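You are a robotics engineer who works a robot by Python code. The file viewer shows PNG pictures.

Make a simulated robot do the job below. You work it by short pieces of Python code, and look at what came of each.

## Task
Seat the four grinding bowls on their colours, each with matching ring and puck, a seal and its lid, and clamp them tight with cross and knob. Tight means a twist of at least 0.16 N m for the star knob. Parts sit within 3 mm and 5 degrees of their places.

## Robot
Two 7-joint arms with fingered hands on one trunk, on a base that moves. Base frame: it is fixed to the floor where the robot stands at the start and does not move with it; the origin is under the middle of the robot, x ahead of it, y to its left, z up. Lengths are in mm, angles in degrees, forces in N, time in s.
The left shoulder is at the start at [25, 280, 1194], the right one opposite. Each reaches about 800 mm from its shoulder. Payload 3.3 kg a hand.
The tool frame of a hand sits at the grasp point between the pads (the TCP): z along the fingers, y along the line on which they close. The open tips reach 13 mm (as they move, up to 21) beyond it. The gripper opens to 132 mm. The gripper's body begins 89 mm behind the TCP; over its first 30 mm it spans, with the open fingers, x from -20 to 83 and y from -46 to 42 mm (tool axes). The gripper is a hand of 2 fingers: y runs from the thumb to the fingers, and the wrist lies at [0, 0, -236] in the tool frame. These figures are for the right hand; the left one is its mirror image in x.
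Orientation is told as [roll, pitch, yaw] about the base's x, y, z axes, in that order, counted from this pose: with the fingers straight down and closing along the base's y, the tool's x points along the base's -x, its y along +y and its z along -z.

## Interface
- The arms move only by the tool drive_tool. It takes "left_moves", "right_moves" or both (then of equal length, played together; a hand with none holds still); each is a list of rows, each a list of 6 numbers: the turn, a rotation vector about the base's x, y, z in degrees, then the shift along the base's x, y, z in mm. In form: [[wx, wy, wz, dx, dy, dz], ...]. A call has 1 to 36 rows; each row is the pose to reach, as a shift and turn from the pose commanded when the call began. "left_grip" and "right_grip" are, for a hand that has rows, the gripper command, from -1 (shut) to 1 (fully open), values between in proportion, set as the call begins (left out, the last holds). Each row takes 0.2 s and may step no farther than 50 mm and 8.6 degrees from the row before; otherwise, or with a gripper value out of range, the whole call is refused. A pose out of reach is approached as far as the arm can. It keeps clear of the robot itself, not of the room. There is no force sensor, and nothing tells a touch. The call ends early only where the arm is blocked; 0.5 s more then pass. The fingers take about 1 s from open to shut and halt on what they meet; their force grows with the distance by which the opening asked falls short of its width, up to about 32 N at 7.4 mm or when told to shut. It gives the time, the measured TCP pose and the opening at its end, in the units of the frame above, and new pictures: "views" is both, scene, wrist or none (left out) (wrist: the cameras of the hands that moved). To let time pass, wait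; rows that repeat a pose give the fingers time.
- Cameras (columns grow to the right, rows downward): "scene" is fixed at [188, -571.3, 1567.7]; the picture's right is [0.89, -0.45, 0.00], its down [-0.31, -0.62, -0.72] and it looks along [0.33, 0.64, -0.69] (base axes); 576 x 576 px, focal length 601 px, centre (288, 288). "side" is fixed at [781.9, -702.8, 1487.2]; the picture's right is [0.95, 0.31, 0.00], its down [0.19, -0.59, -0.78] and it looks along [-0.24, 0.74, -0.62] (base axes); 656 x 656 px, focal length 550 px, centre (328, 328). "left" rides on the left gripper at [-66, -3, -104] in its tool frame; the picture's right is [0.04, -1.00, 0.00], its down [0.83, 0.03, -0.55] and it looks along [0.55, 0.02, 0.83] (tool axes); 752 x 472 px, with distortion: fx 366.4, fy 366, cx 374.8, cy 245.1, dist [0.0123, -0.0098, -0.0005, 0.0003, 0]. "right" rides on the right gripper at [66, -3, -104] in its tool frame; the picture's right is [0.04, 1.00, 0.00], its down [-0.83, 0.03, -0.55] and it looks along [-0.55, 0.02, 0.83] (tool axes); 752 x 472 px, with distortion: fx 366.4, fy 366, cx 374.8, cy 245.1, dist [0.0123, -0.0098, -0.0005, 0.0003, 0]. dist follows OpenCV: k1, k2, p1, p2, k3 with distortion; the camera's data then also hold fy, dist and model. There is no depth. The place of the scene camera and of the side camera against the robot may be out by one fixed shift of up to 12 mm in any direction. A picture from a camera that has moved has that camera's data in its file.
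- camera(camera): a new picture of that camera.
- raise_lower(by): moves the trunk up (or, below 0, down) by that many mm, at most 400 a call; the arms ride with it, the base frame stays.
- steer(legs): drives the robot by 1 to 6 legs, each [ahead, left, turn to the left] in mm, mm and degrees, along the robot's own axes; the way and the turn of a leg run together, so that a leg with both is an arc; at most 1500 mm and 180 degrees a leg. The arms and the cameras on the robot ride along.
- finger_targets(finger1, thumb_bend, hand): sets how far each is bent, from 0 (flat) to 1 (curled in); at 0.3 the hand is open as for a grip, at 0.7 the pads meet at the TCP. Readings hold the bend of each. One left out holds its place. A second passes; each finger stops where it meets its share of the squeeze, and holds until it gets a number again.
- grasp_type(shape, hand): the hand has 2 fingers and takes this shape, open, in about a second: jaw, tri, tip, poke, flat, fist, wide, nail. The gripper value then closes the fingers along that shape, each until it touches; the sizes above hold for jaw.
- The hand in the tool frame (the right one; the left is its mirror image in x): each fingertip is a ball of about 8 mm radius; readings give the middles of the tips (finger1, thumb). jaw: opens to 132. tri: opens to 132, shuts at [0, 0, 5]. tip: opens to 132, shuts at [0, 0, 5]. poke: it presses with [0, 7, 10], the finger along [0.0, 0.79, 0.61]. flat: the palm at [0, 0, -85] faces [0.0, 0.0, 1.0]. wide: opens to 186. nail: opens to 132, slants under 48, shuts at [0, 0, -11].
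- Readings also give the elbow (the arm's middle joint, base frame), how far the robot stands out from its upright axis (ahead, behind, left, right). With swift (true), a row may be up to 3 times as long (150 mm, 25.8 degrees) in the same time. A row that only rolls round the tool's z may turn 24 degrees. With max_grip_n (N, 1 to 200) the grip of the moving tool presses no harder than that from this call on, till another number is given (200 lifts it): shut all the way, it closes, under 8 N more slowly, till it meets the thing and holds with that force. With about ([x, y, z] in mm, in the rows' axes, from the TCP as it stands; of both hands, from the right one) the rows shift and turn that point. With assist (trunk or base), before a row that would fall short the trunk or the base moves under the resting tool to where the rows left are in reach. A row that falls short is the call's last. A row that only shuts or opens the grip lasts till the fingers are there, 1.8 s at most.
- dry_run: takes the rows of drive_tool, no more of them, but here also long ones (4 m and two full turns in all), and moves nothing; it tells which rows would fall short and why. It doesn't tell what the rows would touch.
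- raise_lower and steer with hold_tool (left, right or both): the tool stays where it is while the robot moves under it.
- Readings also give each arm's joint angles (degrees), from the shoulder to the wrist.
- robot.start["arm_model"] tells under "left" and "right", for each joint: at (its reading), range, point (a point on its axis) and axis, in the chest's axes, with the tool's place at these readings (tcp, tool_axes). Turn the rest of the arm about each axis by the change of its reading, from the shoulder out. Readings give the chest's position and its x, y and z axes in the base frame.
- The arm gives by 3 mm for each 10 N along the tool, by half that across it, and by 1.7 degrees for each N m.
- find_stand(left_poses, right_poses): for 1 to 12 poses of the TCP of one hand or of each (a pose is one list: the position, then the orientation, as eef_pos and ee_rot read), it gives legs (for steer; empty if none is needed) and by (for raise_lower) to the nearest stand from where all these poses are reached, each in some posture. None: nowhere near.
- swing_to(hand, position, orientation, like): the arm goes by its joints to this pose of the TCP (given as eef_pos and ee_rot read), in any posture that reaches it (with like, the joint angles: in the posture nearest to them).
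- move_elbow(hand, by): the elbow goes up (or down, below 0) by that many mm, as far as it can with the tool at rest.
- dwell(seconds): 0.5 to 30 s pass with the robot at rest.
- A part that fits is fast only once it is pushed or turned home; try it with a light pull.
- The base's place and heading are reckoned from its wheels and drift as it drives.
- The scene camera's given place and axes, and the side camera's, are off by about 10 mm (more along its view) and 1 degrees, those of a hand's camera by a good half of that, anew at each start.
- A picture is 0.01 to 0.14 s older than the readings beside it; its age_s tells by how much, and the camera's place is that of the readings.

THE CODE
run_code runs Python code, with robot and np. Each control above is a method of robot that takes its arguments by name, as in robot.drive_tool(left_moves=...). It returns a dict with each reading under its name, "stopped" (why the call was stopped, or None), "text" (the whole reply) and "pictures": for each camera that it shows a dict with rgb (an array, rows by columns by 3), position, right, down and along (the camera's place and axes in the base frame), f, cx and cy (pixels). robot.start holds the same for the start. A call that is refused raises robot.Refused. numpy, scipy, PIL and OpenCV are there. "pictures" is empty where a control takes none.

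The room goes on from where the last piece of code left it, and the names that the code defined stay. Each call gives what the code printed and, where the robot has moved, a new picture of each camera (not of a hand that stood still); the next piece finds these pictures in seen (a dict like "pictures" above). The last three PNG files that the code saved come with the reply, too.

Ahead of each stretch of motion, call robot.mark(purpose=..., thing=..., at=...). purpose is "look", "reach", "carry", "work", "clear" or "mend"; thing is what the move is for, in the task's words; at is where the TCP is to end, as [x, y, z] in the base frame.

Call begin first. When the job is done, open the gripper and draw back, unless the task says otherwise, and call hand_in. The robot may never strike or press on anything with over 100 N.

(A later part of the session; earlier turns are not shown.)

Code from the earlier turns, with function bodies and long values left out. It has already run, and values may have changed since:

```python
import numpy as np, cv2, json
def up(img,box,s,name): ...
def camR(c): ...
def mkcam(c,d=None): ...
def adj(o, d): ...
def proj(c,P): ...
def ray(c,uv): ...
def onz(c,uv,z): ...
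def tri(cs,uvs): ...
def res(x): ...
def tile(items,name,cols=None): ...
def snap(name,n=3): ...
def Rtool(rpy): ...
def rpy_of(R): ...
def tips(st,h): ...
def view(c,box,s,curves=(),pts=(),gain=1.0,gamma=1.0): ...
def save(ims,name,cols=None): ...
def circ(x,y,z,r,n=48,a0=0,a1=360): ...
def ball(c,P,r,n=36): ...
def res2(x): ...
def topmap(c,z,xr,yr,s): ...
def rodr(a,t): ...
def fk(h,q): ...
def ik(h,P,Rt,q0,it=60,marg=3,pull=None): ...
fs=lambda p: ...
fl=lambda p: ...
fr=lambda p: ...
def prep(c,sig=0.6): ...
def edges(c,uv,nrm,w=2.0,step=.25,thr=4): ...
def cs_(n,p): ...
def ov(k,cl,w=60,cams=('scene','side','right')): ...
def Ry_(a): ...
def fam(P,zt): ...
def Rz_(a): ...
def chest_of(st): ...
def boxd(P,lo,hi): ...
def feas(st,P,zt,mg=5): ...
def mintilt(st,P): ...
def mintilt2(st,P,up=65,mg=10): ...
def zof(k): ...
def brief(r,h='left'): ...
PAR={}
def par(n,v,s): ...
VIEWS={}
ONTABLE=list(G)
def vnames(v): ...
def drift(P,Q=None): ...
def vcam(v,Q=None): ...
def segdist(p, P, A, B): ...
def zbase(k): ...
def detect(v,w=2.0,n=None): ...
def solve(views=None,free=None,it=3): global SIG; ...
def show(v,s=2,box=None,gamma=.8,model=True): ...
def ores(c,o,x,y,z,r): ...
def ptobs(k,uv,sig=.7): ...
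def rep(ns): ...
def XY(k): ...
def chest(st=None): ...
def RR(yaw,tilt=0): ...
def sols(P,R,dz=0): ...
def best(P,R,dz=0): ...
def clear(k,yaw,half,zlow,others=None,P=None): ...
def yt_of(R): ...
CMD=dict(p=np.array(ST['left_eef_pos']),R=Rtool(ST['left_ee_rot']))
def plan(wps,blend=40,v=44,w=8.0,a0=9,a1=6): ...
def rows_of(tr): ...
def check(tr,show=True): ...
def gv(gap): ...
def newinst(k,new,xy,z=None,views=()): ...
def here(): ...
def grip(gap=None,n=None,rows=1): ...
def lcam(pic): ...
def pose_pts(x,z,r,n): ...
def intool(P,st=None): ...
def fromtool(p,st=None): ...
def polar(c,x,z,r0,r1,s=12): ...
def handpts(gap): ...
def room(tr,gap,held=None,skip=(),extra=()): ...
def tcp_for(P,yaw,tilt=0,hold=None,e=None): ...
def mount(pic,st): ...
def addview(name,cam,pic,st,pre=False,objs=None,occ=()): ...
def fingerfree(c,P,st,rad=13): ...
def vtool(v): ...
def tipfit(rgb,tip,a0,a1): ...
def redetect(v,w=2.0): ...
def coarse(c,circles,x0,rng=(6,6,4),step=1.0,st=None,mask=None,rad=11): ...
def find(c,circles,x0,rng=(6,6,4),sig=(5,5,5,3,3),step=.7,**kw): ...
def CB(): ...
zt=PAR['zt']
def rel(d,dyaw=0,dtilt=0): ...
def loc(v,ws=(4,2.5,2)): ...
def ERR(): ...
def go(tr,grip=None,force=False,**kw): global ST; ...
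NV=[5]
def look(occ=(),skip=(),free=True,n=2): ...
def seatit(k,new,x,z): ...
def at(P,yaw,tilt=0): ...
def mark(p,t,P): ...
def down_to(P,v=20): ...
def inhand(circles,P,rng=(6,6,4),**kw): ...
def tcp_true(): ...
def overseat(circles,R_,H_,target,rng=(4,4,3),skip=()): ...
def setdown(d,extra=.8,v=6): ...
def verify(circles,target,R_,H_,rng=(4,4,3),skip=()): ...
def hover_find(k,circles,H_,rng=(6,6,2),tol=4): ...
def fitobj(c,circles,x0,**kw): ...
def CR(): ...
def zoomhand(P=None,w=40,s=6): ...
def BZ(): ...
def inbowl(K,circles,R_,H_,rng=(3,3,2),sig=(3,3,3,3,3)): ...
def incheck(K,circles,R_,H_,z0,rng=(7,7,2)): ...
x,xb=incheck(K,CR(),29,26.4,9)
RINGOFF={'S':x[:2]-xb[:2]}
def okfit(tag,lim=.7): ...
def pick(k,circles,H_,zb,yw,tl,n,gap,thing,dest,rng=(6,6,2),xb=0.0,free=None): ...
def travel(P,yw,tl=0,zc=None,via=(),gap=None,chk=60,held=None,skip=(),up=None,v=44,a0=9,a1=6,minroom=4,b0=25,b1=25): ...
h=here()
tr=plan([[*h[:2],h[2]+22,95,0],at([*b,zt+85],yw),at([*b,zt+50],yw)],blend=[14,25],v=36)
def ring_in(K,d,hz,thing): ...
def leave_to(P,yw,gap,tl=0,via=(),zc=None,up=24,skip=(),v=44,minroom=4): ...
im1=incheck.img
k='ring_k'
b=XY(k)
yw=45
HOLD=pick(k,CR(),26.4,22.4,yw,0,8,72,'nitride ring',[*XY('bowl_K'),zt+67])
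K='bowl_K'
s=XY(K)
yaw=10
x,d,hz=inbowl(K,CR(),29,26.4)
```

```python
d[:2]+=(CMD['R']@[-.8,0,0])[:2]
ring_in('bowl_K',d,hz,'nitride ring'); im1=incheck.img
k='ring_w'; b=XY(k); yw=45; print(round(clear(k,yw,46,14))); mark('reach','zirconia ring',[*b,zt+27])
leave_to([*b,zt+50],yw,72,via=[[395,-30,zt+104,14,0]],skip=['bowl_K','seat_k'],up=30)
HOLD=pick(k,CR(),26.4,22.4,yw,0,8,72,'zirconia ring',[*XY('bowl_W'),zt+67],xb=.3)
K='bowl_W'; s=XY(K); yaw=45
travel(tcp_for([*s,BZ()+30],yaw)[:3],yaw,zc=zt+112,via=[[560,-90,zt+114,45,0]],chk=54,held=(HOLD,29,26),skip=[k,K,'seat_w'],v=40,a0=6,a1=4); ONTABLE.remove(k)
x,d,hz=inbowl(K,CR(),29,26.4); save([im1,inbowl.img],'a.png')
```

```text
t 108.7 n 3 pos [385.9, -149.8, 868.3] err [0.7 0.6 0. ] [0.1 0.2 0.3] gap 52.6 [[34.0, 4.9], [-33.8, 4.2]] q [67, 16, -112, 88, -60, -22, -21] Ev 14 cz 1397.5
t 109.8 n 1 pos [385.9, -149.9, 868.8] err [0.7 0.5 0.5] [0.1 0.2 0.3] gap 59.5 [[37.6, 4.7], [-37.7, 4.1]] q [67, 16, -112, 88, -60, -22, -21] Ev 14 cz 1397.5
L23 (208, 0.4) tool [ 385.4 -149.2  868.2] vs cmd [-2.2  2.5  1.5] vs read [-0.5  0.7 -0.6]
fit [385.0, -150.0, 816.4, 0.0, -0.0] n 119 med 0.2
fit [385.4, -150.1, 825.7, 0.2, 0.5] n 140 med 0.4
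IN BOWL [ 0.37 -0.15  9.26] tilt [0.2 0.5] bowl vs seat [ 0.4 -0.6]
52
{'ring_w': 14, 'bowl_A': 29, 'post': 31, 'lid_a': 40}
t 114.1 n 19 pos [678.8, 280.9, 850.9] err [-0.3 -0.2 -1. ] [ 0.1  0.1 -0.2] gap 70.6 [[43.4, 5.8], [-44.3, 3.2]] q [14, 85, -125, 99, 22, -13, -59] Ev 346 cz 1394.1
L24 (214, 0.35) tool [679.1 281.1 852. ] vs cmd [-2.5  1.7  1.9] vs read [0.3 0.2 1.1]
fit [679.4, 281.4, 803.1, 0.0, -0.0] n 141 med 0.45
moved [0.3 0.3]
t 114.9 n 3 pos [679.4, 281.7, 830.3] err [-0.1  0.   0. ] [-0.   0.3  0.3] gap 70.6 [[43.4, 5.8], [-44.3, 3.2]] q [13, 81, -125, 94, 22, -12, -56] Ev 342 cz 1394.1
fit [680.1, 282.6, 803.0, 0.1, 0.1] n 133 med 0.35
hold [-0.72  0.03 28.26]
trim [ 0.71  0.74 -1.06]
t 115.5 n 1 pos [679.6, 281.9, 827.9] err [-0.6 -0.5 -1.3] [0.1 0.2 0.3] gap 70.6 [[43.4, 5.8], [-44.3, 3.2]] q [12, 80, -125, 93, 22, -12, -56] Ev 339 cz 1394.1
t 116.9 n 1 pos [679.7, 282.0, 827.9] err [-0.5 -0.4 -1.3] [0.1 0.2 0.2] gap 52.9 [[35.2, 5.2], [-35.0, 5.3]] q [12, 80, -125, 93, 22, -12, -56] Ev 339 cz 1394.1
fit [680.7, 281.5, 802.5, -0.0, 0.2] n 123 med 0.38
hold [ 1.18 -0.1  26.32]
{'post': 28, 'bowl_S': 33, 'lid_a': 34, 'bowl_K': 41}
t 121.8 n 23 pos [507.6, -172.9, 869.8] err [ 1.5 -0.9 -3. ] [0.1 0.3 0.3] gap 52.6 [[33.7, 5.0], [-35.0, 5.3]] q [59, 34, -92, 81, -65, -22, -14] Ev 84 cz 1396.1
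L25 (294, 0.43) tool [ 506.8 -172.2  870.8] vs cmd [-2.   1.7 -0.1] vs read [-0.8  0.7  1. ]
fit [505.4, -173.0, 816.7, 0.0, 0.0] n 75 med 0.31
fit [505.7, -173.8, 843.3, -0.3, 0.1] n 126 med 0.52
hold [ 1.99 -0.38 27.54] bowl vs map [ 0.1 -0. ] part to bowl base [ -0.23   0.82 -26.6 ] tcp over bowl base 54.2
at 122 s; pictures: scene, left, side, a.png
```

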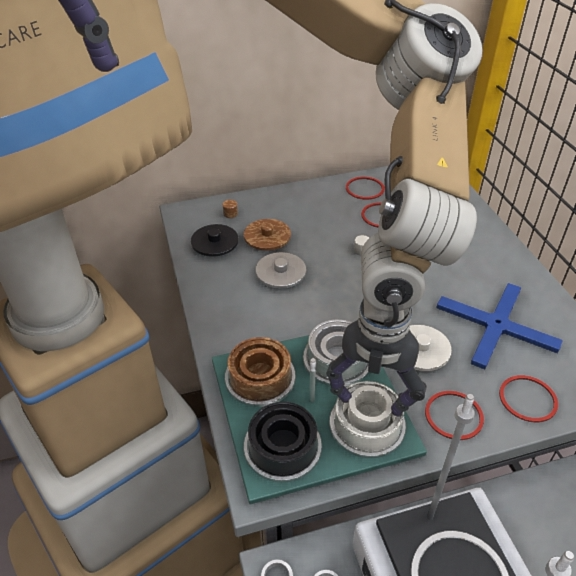

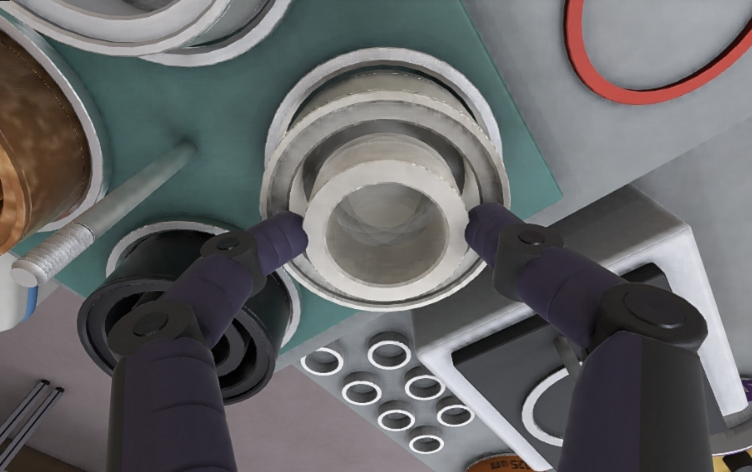

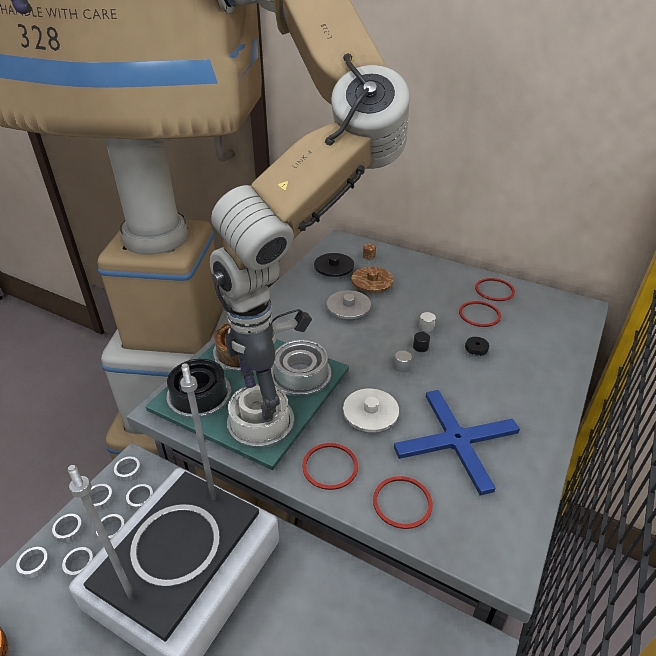

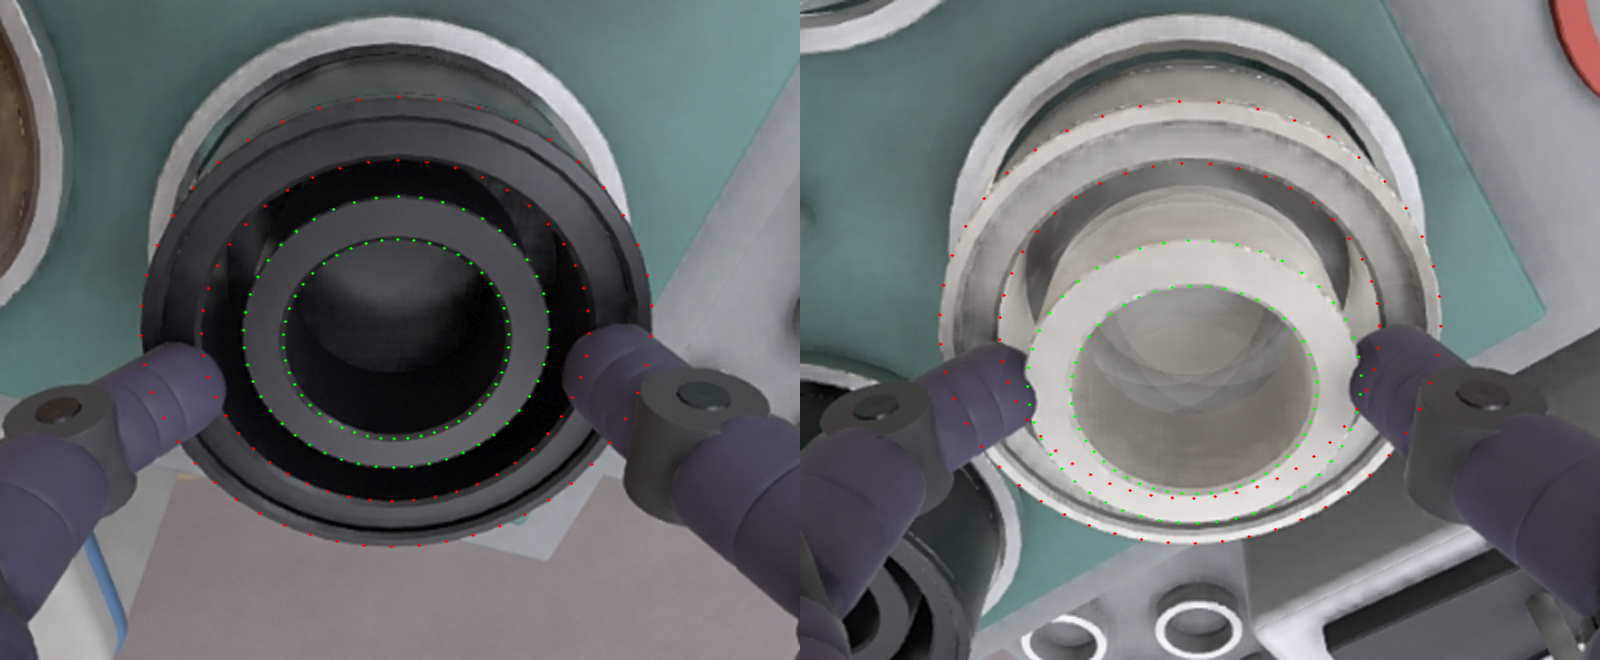

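```python
d[:2]+=(CMD['R']@[2.5,0,0])[:2]
ring_in('bowl_W',d,hz,'zirconia ring'); save(incheck.img,'a.png'); print(RINGOFF)
for k in ['puck_s','puck_k','puck_w','puck_a']: print(k,XY(k).round(1),{a:round(clear(k,a,33,14)) for a in range(0,180,15)})
```

```text
t 122.3 n 2 pos [505.2, -172.6, 869.2] err [ 0.8  0.2 -0.6] [0.1 0.2 0.2] gap 52.6 [[33.7, 5.0], [-35.0, 5.3]] q [59, 34, -92, 81, -65, -22, -14] Ev 84 cz 1396.1
t 123.3 n 1 pos [503.9, -173.6, 869.9] err [-0.5 -0.8  0.1] [0.1 0.2 0.3] gap 59.4 [[36.6, 5.2], [-37.9, 5.3]] q [59, 34, -92, 81, -65, -22, -14] Ev 81 cz 1396.1
L26 (320, 0.33) tool [ 504.  -172.8  869.6] vs cmd [-2.8  2.   1. ] vs read [ 0.1  0.8 -0.3]
fit [505.4, -172.9, 816.6, -0.0, 0.1] n 137 med 0.23
fit [502.9, -174.8, 825.9, 0.1, 0.2] n 138 med 0.35
IN BOWL [-2.47 -1.84  9.26] tilt [0.1 0.2] bowl vs seat [-0.9 -0.9]
{'S': array([-0.36150917, -3.18703554]), 'A': array([ 0.3999265, -0.291863 ]), 'K': array([ 0.37413014, -0.15436021]), 'W': array([-2.4685573 , -1.84366048])}
puck_s [689.7  41.7] {0: 10, 15: 18, 30: 27, 45: 36, 60: 45, 75: 49, 90: 41, 105: 32, 120: 22, 135: 14, 150: 8, 165: 6}
puck_k [711.2 105.4] {0: 3, 15: 6, 30: 13, 45: 22, 60: 32, 75: 40, 90: 38, 105: 32, 120: 22, 135: 14, 150: 8, 165: 6}
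puck_w [711.2 169.7] {0: 3, 15: 6, 30: 13, 45: 22, 60: 32, 75: 40, 90: 45, 105: 40, 120: 32, 135: 22, 150: 13, 165: 6}
puck_a [535.  391.6] {0: 52, 15: 51, 30: 52, 45: 57, 60: 64, 75: 66, 90: 57, 105: 48, 120: 42, 135: 39, 150: 40, 165: 45}
at 123 s; pictures: scene, left, side, a.png
```

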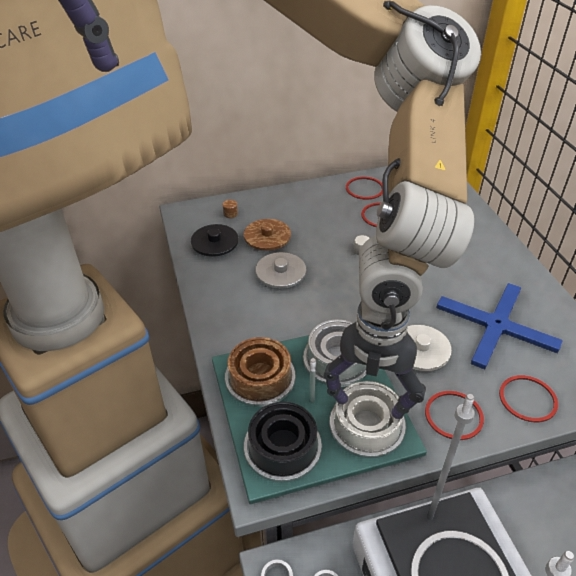

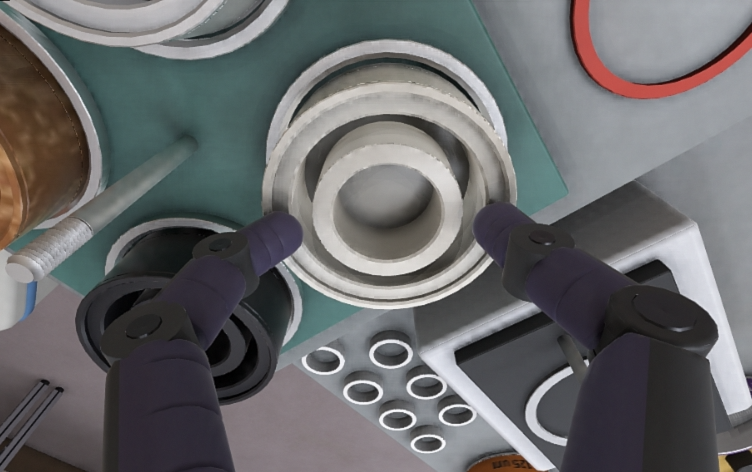

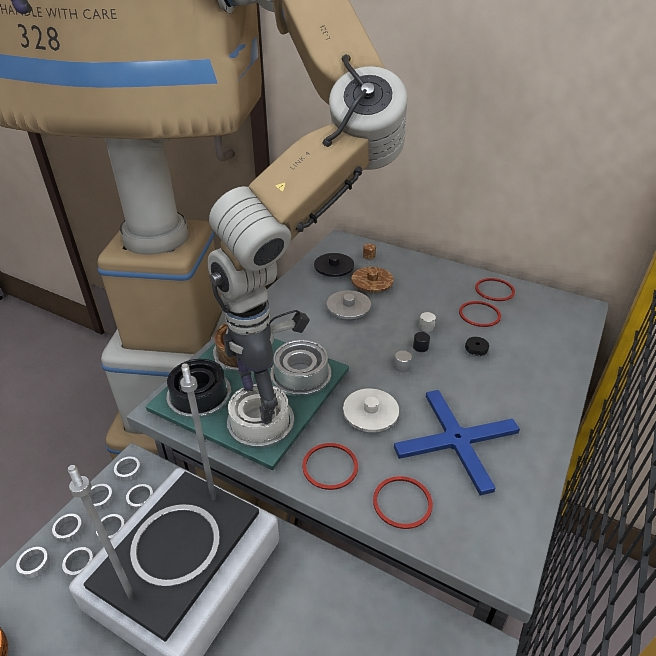

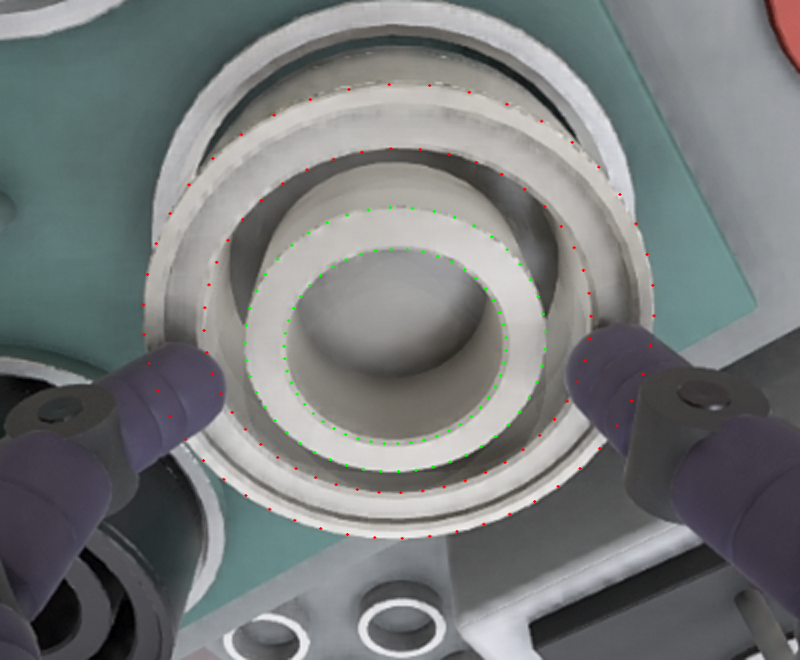

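```python
def CP(): return [(PAR['pH'],PAR['pR'],0)]
def CPb(): return [(PAR['pH'],PAR['pR'],0),(0.5,PAR['pR'],-1.5)]
def inring(K):
    P=tcp_true()+CMD['R']@HOLD; v,c=look(occ=[(P[:2],P[2],P[2]+26,16)]); tp,tR=vtool(v)
    xb=find(c,CB(),[*XY(K),BZ(),0,0],rng=(1.5,1.5,0),sig=(2,2,.3,.2,.2),st=v['st'],verbose=False); cb=[(a,(255,0,0)) for a in fitobj.curves]
    xr=find(c,CR(),[*(xb[:2]+RINGOFF[K[-1]]),xb[2]+9.3,0,0],rng=(4,4,0),sig=(3,3,.3,.2,.2),st=v['st']); cb+=[(a,(0,128,255)) for a in fitobj.curves]
    RINGOFF[K[-1]]=xr[:2]-xb[:2]
    x=find(c,CP(),[*(tp+tR@HOLD),0,0],rng=(3,3,1.5),sig=(3,3,.7,1,1),rad=9.5); d=xb[:3]-x[:3]
    print('hold',(tR.T@(x[:3]-tp)).round(2),'ring off',RINGOFF[K[-1]].round(2),'puck to bowl base',d.round(2),'tcp over base',round(tp[2]-xb[2],1))
    inring.img=view(c,(230,60,550,340),2.5,fitobj.curves+cb,gamma=.8); return x,d,tp[2]-xb[2]
k='puck_w'; b=XY(k); yw=100; mark('reach','zirconia puck',[*b,zt+27])
leave_to([*b,zt+50],yw,46,via=[[575,-90,zt+104,55,0]],skip=['bowl_W','seat_w'],up=30)
HOLD=pick(k,CP(),26.2,22.2,yw,0,10,46,'zirconia puck',[*XY('bowl_W'),zt+65])
K='bowl_W'; s=XY(K); yaw=126.7
travel(tcp_for([*(s+RINGOFF['W']/2),BZ()+29],yaw)[:3],yaw,zc=zt+112,via=[[575,-110,zt+114,120,0]],chk=28,held=(HOLD,15,26),skip=[k,K,'seat_w'],v=40,a0=6,a1=4); ONTABLE.remove(k)
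x,d,hz=inring(K); save(inring.img,'a.png')
```

```text
{'puck_w': 14, 'post': 30, 'bowl_S': 32, 'bowl_K': 44}
t 126.9 n 16 pos [711.5, 170.0, 851.9] err [0.3 0.3 0. ] [0.2 0.2 0.2] gap 45.4 [[30.0, 5.4], [-32.1, 5.9]] q [23, 88, -104, 99, -9, -11, 0] Ev 335 cz 1395.7
L27 (234, 0.7) tool [710.  169.4 852.6] vs cmd [-3.6  1.7  1.8] vs read [-1.5 -0.6  0.7]
fit [710.9, 171.3, 803.5, -0.1, 0.0] n 39 med 0.11
moved [-0.4  1.6]
t 127.8 n 3 pos [713.4, 171.5, 830.5] err [1.7 0.2 0.6] [0.3 0.2 0.2] gap 45.4 [[30.0, 5.4], [-32.1, 5.9]] q [22, 83, -105, 94, -7, -10, 1] Ev 326 cz 1395.7
fit [711.4, 173.1, 802.2, -0.0, -0.0] n 36 med 0.09
hold [-0.52  0.09 28.51]
trim [-0.18  0.5  -1.51]
t 128.4 n 1 pos [711.9, 171.4, 830.0] err [ 0.4 -0.4  1.6] [0.3 0.2 0.2] gap 45.4 [[30.0, 5.4], [-32.1, 5.9]] q [22, 83, -105, 94, -7, -10, 1] Ev 329 cz 1395.7
t 129.8 n 1 pos [711.9, 171.2, 829.7] err [ 0.4 -0.6  1.3] [0.3 0.2 0.2] gap 24.9 [[20.0, 5.5], [-20.9, 4.7]] q [22, 83, -105, 94, -7, -10, 1] Ev 329 cz 1395.7
fit [712.8, 171.0, 803.5, 0.2, 0.0] n 31 med 0.1
hold [ 0.53 -0.19 26.01]
{'bowl_S': 33, 'puck_k': 36, 'post': 49, 'bowl_K': 51}
t 134.3 n 21 pos [504.4, -173.5, 872.0] err [0.8 0.1 0.5] [ 0.1  0.2 -0.2] gap 24.8 [[20.0, 5.5], [-19.7, 4.1]] q [57, 34, -89, 81, -67, -24, 66] Ev 85 cz 1397.0
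L28 (282, 0.34) tool [ 504.1 -173.4  871.5] vs cmd [-2.2  1.9  1.2] vs read [-0.3  0.1 -0.5]
fit [502.4, -174.4, 826.0, 0.0, 0.0] n 65 med 0.82
fit [505.8, -174.7, 843.6, 0.4, 0.8] n 26 med 0.64
hold [ 2.09 -0.51 27.91] ring off [-2.81 -1.49] puck to bowl base [ -0.54   1.83 -26.96] tcp over base 54.9
at 134 s; pictures: scene, left, side, a.png
```

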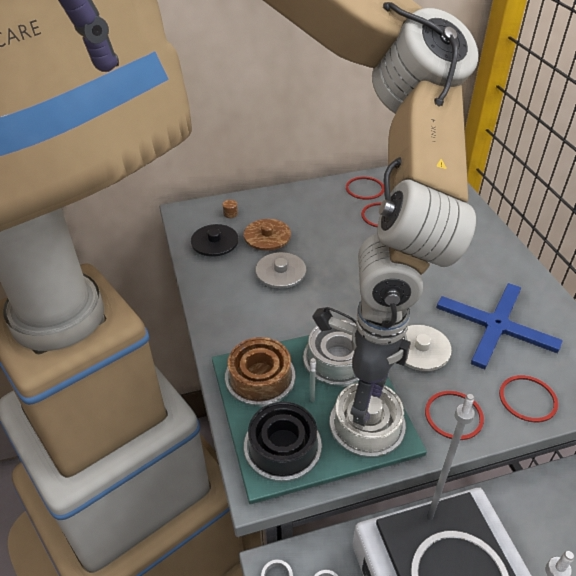

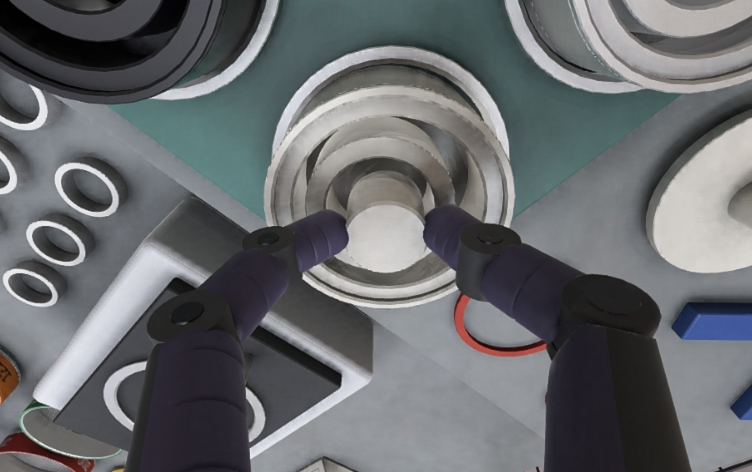

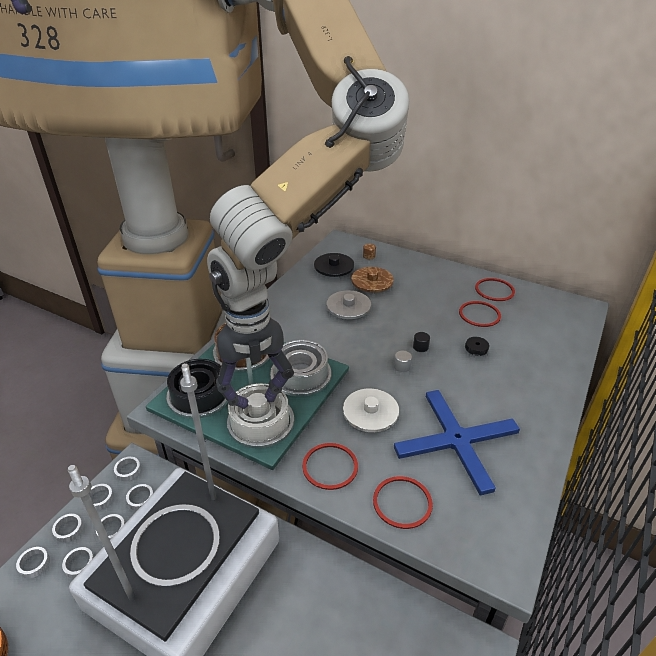

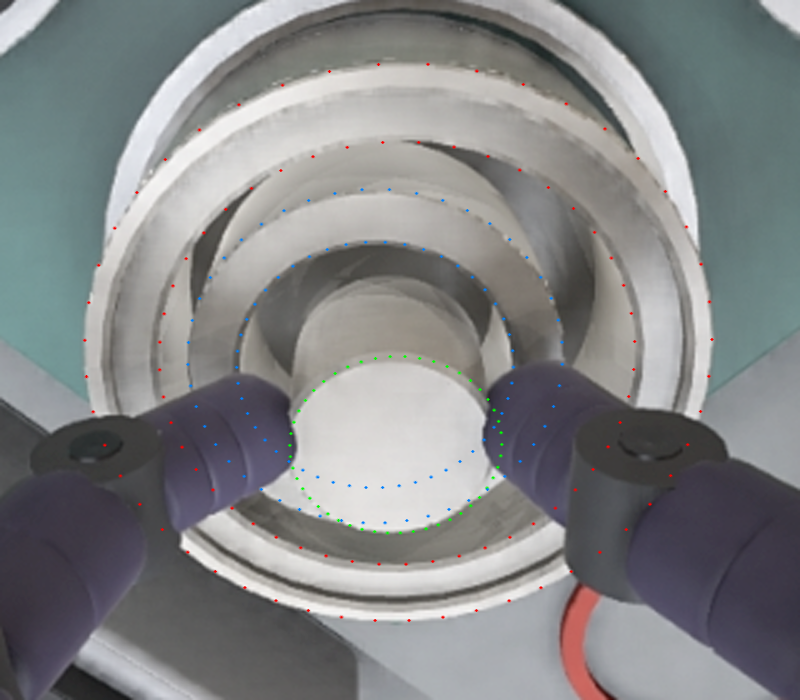

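```python
def nudge(K,d,hz,off):
    u=np.r_[-off/np.linalg.norm(off),0]; c0=np.array([d[0],d[1],49.8-hz])
    go(np.array([rel(c0*[1,1,.7]),rel(c0+2*u),rel(c0+4.6*u),rel(c0+6.3*u),rel(c0+6.3*u),rel(c0+3*u),rel(c0)]),force=True)
mark('mend','zirconia ring',CMD['p']+[0,0,-5])
nudge('bowl_W',d,hz,np.array([-2.6,-1.65])); RINGOFF['W']=np.zeros(2); HOLD=np.array([2,-.3,27.9])
x,d,hz=inring('bowl_W'); save(inring.img,'a.png')
```

```text
t 136.0 n 7 pos [504.1, -172.1, 867.2] err [ 1.  -0.4  1. ] [ 0.   0.1 -0.2] gap 24.8 [[20.0, 5.5], [-19.7, 4.1]] q [56, 34, -89, 81, -66, -24, 66] Ev 87 cz 1397.0
L29 (292, 0.36) tool [ 503.  -171.   866.3] vs cmd [-2.8  2.5  1.1] vs read [-1.1  1.1 -0.9]
fit [505.0, -172.9, 826.2, -0.0, -0.0] n 76 med 0.74
fit [505.2, -174.0, 836.1, 1.1, 0.7] n 29 med 0.36
hold [ 3.74  0.   30.18] ring off [-0.26 -0.09] puck to bowl base [  0.07   1.17 -19.49] tcp over base 49.7
at 136 s; pictures: scene, left, side, a.png
```

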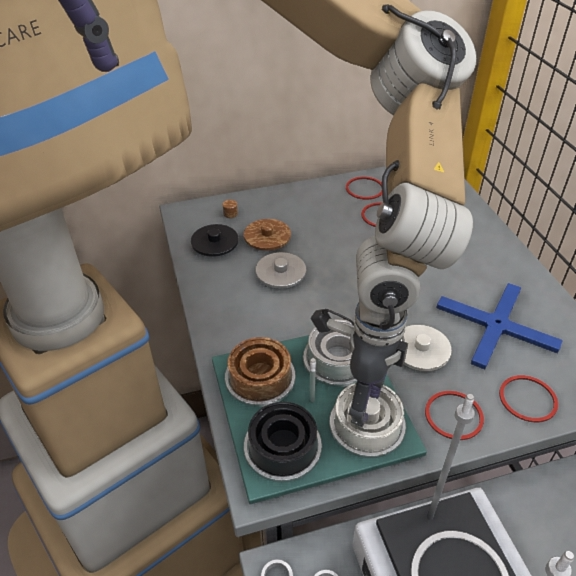

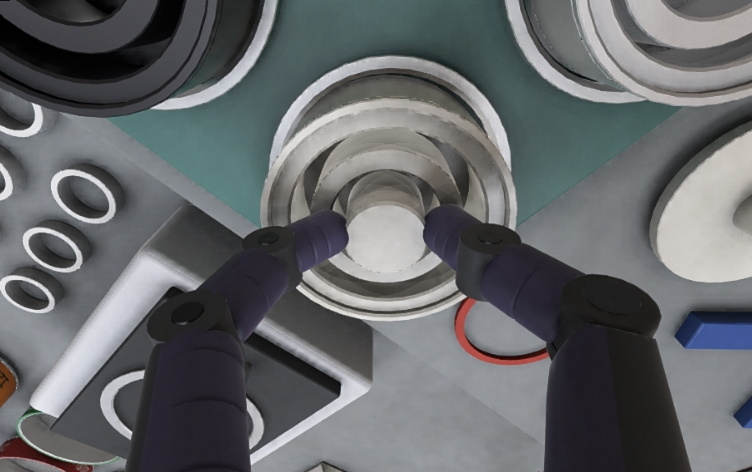

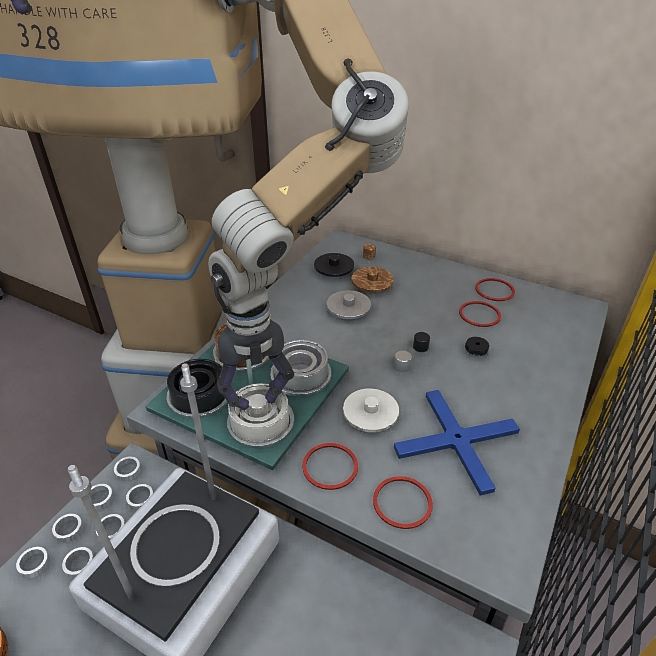

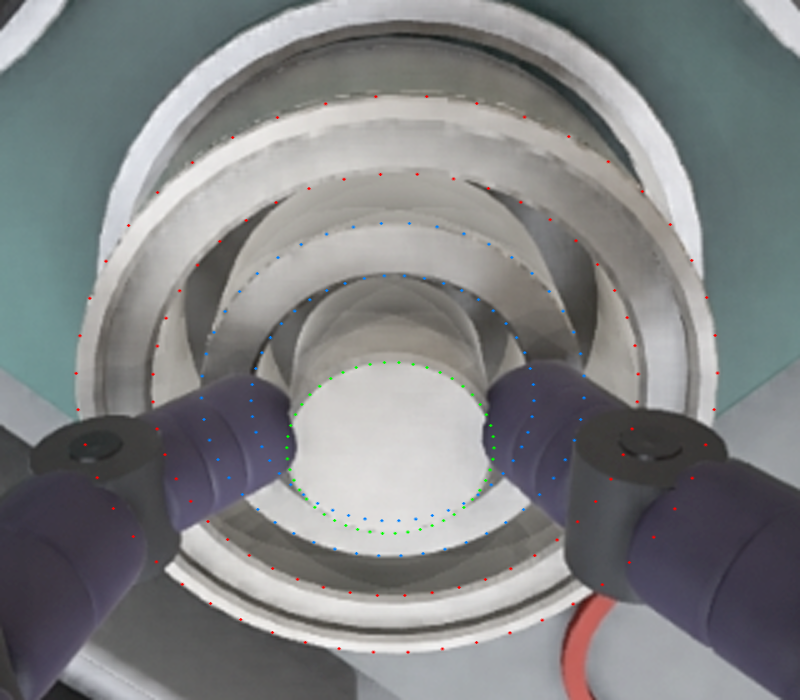

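```python
v=VIEWS[f'L{NV[0]}']; c=vcam(v); tp,tR=vtool(v)
cg=inhand.c
def puckcurves(p): return [circ(*p[:2],p[2]+26.2,14.0,40),(circ(*p[:2],p[2]+25.5,14.7,40),(255,0,0)),(circ(*p[:2],p[2]+.7,14.7,40),(0,128,255))]
ims=[view(cg,(330,155,440,290),6,puckcurves(inhand.x),gamma=1),view(c,(330,155,440,290),6,puckcurves(tp+tR@[.55,-.1,26.0]),gamma=1.3)]
save(ims,'a.png'); print(XY('bowl_W')-(tp+tR@[.55,-.1,26.0])[:2])
```

```text
[ 1.87884483 -1.56443655]
at 136 s; pictures: a.png
```

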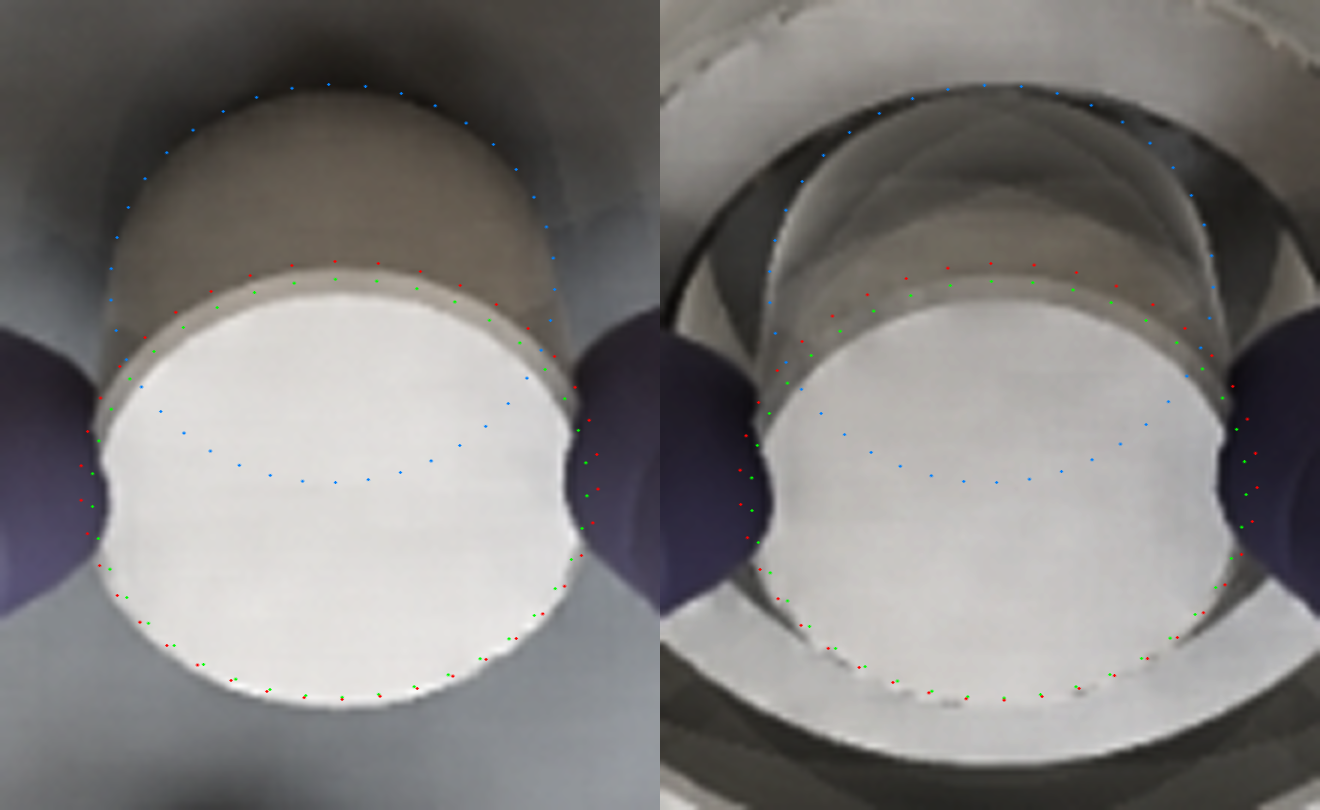

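```python
def CP(): return [(26.2,13.6,-1),(25.6,14.3,1)]
def inring(K):
    P=tcp_true()+CMD['R']@HOLD; v,c=look(occ=[(P[:2],P[2],P[2]+26,16)]); tp,tR=vtool(v)
    xb=find(c,CB(),[*XY(K),BZ(),0,0],rng=(1.5,1.5,0),sig=(2,2,.3,.2,.2),st=v['st'],verbose=False); cb=[(a,(255,0,0)) for a in fitobj.curves]
    xr=find(c,CR(),[*(xb[:2]+RINGOFF[K[-1]]),xb[2]+9.3,0,0],rng=(4,4,0),sig=(3,3,.3,.2,.2),st=v['st'],verbose=False); cb+=[(a,(0,128,255)) for a in fitobj.curves]
    RINGOFF[K[-1]]=xr[:2]-xb[:2]
    x=find(c,CP(),[*(tp+tR@HOLD),0,0],rng=(2,2,0),step=.4,sig=(2,2,.15,.3,.3),rad=9.5); d=xb[:3]-x[:3]
    print('hold',(tR.T@(x[:3]-tp)).round(2),'ring off',RINGOFF[K[-1]].round(2),'puck to bowl base',d.round(2),'tcp over base',round(tp[2]-xb[2],1))
    inring.img=view(c,(270,100,510,320),3,fitobj.curves+cb,gamma=.8); return x,d,tp[2]-xb[2]
PUCKOFF={}
def puck_out(K,thing):
    mark('clear',thing,CMD['p']); grip(38)
    v,c=look(); xb=find(c,CB(),[*XY(K),BZ(),0,0],rng=(1.5,1.5,0),sig=(2,2,.3,.2,.2),verbose=False); cb=[(a,(255,0,0)) for a in fitobj.curves]
    xr=find(c,CR(),[*(xb[:2]+RINGOFF[K[-1]]),xb[2]+9.3,0,0],rng=(3,3,0),sig=(3,3,.3,.2,.2),verbose=False); cb+=[(a,(0,128,255)) for a in fitobj.curves]
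    x=find(c,CP(),[*xb[:2],xb[2]+9.3,0,0],rng=(7,7,0),step=.5,sig=(5,5,.2,.3,.3),rad=9.5)
    RINGOFF[K[-1]]=xr[:2]-xb[:2]; PUCKOFF[K[-1]]=x[:2]-xb[:2]; print('RING',RINGOFF[K[-1]].round(2),'PUCK',PUCKOFF[K[-1]].round(2))
    return view(c,(270,100,510,320),3,fitobj.curves+cb,gamma=.8)
HOLD=np.array([1.0,0,26.0]); x,d,hz=inring('bowl_W')
mark('carry','zirconia puck',CMD['p']); go(np.array([rel([d[0],d[1],0])]),force=True)
save([inring.img,puck_out('bowl_W','zirconia puck')],'a.png')
```

```text
L30 (292, 0.36) tool [ 503.  -171.   866.3] vs cmd [-2.8  2.5  1.1] vs read [-1.1  1.1 -0.9]
fit [503.7, -172.0, 840.3, 0.0, -0.0] n 30 med 0.22
hold [ 1.22  0.03 26.  ] ring off [-0.26 -0.1 ] puck to bowl base [  1.6   -0.84 -23.67] tcp over base 49.7
t 136.5 n 1 pos [505.6, -174.7, 866.7] err [ 1.  -2.5  0.2] [ 0.   0.1 -0.1] gap 24.8 [[20.0, 5.5], [-19.7, 4.1]] q [56, 34, -89, 80, -66, -24, 65] Ev 87 cz 1397.0
t 137.5 n 1 pos [505.6, -174.6, 867.2] err [ 1.  -2.4  0.7] [ 0.   0.1 -0.1] gap 36.9 [[27.4, 5.0], [-26.8, 4.5]] q [56, 34, -89, 80, -66, -24, 65] Ev 87 cz 1397.0
L31 (288, 0.33) tool [ 505.2 -172.6  866.7] vs cmd [-2.1  1.8  1.5] vs read [-0.4  2.  -0.5]
fit [506.4, -172.1, 826.0, -0.1, -0.1] n 41 med 0.54
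RING [-0.14 -0.38] PUCK [1.07 0.8 ]
at 138 s; pictures: scene, left, side, a.png
```

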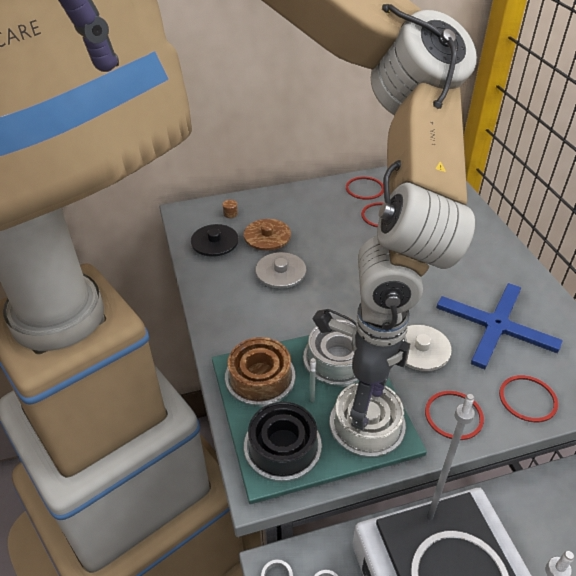

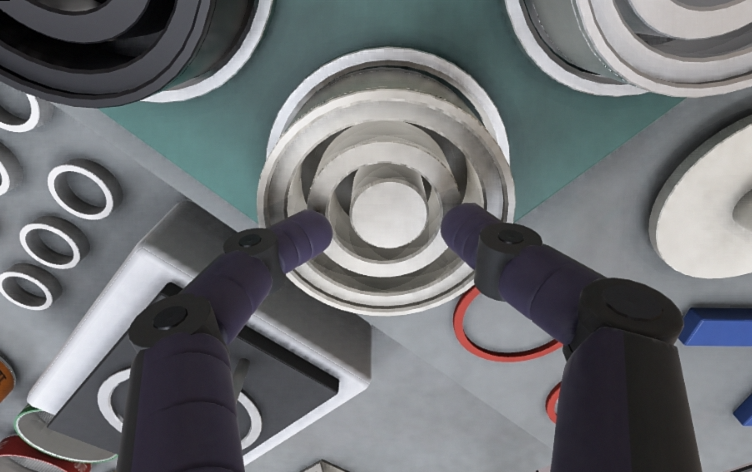

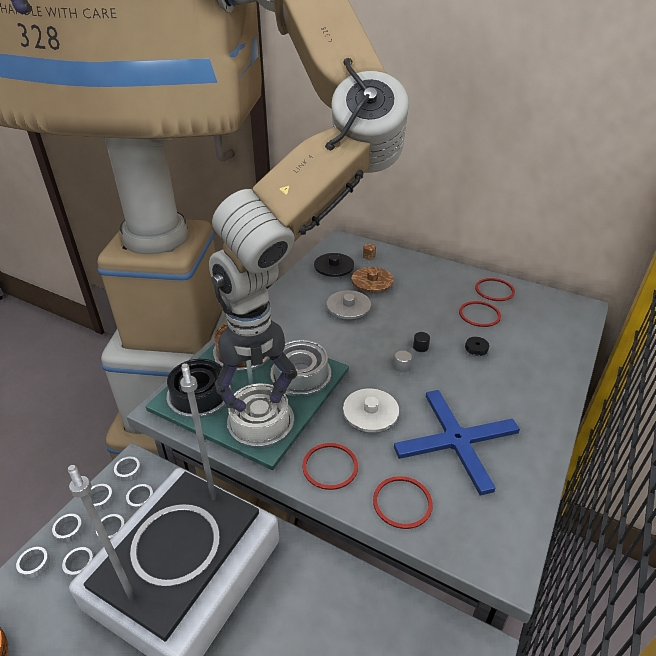

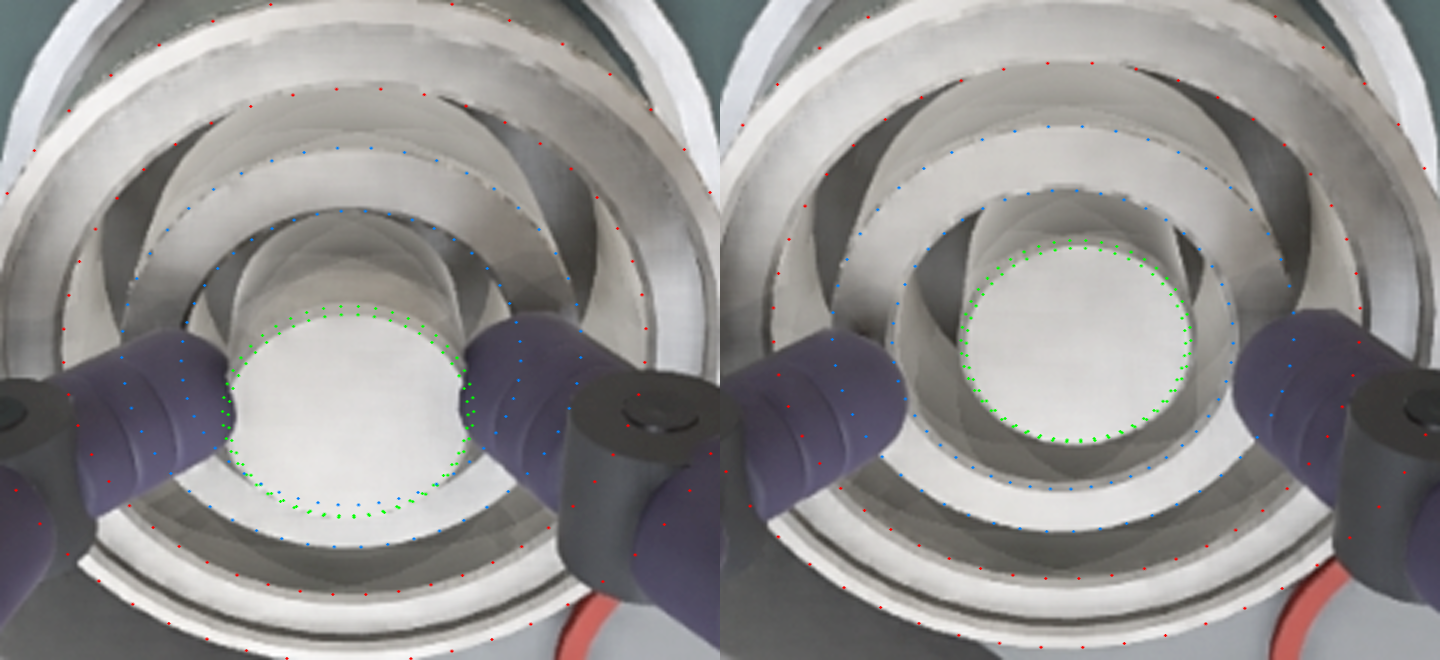

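```python
def pick(k,circles,zb,yw,tl,n,thing,dest,rng=(6,6,0),xb=0.0,rad=11,zs=.25):
    v,c=look(skip=[k]); tp,tR=vtool(v)
    x=find(c,circles,[*XY(k),zt,0,0],rng=rng,step=.5,sig=(5,5,zs,.3,.3),rad=rad); mv=x[:2]-XY(k); print('moved',mv.round(1))
    if np.linalg.norm(mv)>4 or fitobj.med>.8:
        save(view(c,(0,0,752,472),1.5,fitobj.curves,gamma=.7),'a.png'); raise RuntimeError('part not where expected')
    R=RR(yw,tl); gp=np.r_[x[:2],zt+zb]-R@[xb,0,4.8]; d=gp-tp; want=R.T@(np.r_[x[:2],zt]-gp)
    go(plan([rel([d[0],d[1],d[2]*.35]),rel(d)],blend=8,v=18))
    v,c=look(skip=[k]); tp,tR=vtool(v)
    x=find(c,circles,[*x[:2],zt,0,0],rng=(2.5,2.5,0),step=.4,sig=(3,3,zs,.3,.3),rad=rad)
    e=x[:3]-tp-R@want; print('trim',e.round(2))
    if np.linalg.norm(e)>3.5: raise RuntimeError('large trim')
    if abs((R.T@e)[0])>.7 or np.linalg.norm(e)>1.4: go(np.array([rel(e)]),force=True); tp=tp+e
    mark('carry',thing,dest); grip(n=n)
    return inhand(circles,R.T@(x[:3]-tp),rng=(4,4,0),step=.4,sig=(3,3,zs,.5,.5),rad=rad)
k='puck_s'; b=XY(k); yw=118; mark('reach','steel puck',[*b,zt+27])
leave_to([*b,zt+50],yw,46,skip=['bowl_W','seat_w'],up=30)
HOLD=pick(k,CP(),22.2,yw,0,10,'steel puck',[*XY('bowl_S'),zt+65],rad=9.5); im1=view(inhand.c,(270,100,510,320),3,fitobj.curves)
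K='bowl_S'; s=XY(K); yaw=173.5
travel(tcp_for([*(s+RINGOFF['S']/2),BZ()+29],yaw)[:3],yaw,zc=zt+110,chk=28,held=(HOLD,15,26),skip=[k,K,'seat_s'],v=40,a0=6,a1=4); ONTABLE.remove(k)
x,d,hz=inring(K); save([im1,inring.img],'a.png')
```

```text
{'puck_s': 14, 'bowl_S': 23, 'puck_k': 29, 'bowl_K': 48}
t 140.5 n 13 pos [691.2, 41.1, 850.0] err [ 1.5 -0.6 -1.9] [0.3 0.3 0.5] gap 44.9 [[31.0, 5.8], [-31.1, 5.0]] q [38, 77, -95, 96, -36, -16, 28] Ev 285 cz 1397.0
L32 (163, 0.29) tool [689.6  40.7 851.4] vs cmd [-2.7  1.2  0.7] vs read [-1.6 -0.4  1.4]
fit [689.8, 42.0, 801.9, -0.1, -0.0] n 41 med 0.44
moved [0.1 0.4]
t 141.5 n 3 pos [690.3, 43.4, 829.2] err [ 0.4  0.6 -0. ] [0.4 0.2 0.5] gap 44.9 [[31.0, 5.8], [-31.1, 5.0]] q [36, 73, -95, 91, -32, -15, 27] Ev 277 cz 1397.0
L33 (112, 0.3) tool [689.5  42.7 829.1] vs cmd [-2.9  1.8  1. ] vs read [-0.8 -0.7 -0.1]
fit [689.8, 41.9, 802.0, -0.1, -0.1] n 41 med 0.53
trim [ 0.3  -0.78 -0.12]
t 141.7 n 1 pos [690.4, 43.4, 829.2] err [0.2 1.5 0.1] [0.4 0.2 0.5] gap 44.9 [[31.0, 5.8], [-31.1, 5.0]] q [36, 73, -95, 91, -32, -15, 27] Ev 277 cz 1397.0
t 143.2 n 1 pos [690.4, 41.6, 827.5] err [ 0.2 -0.3 -1.6] [0.4 0.2 0.5] gap 25.6 [[19.4, 5.4], [-20.5, 3.5]] q [36, 73, -95, 91, -32, -15, 27] Ev 278 cz 1396.9
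fit [691.1, 43.0, 802.4, -0.3, -0.2] n 33 med 0.41
hold [ 0.01 -0.42 26.88]
{'puck_k': 26, 'bowl_W': 44, 'post': 53, 'seat_w': 54}
t 147.0 n 17 pos [530.1, -52.1, 871.6] err [ 1.2 -0.1 -0.7] [ 0.2  0.2 -0. ] gap 25.5 [[19.4, 5.4], [-20.5, 3.5]] q [48, 53, -91, 109, -62, -34, 119] Ev 180 cz 1393.6
L34 (353, 0.4) tool [529.  -52.  872.3] vs cmd [-2.6  1.8  1. ] vs read [-1.1  0.1  0.7]
fit [528.4, -51.6, 845.4, -0.0, -0.1] n 30 med 0.29
hold [-0.51 -0.16 26.84] ring off [-0.62 -3.38] puck to bowl base [  0.89   1.73 -28.88] tcp over base 55.7
at 147 s; pictures: scene, left, side, a.png
```

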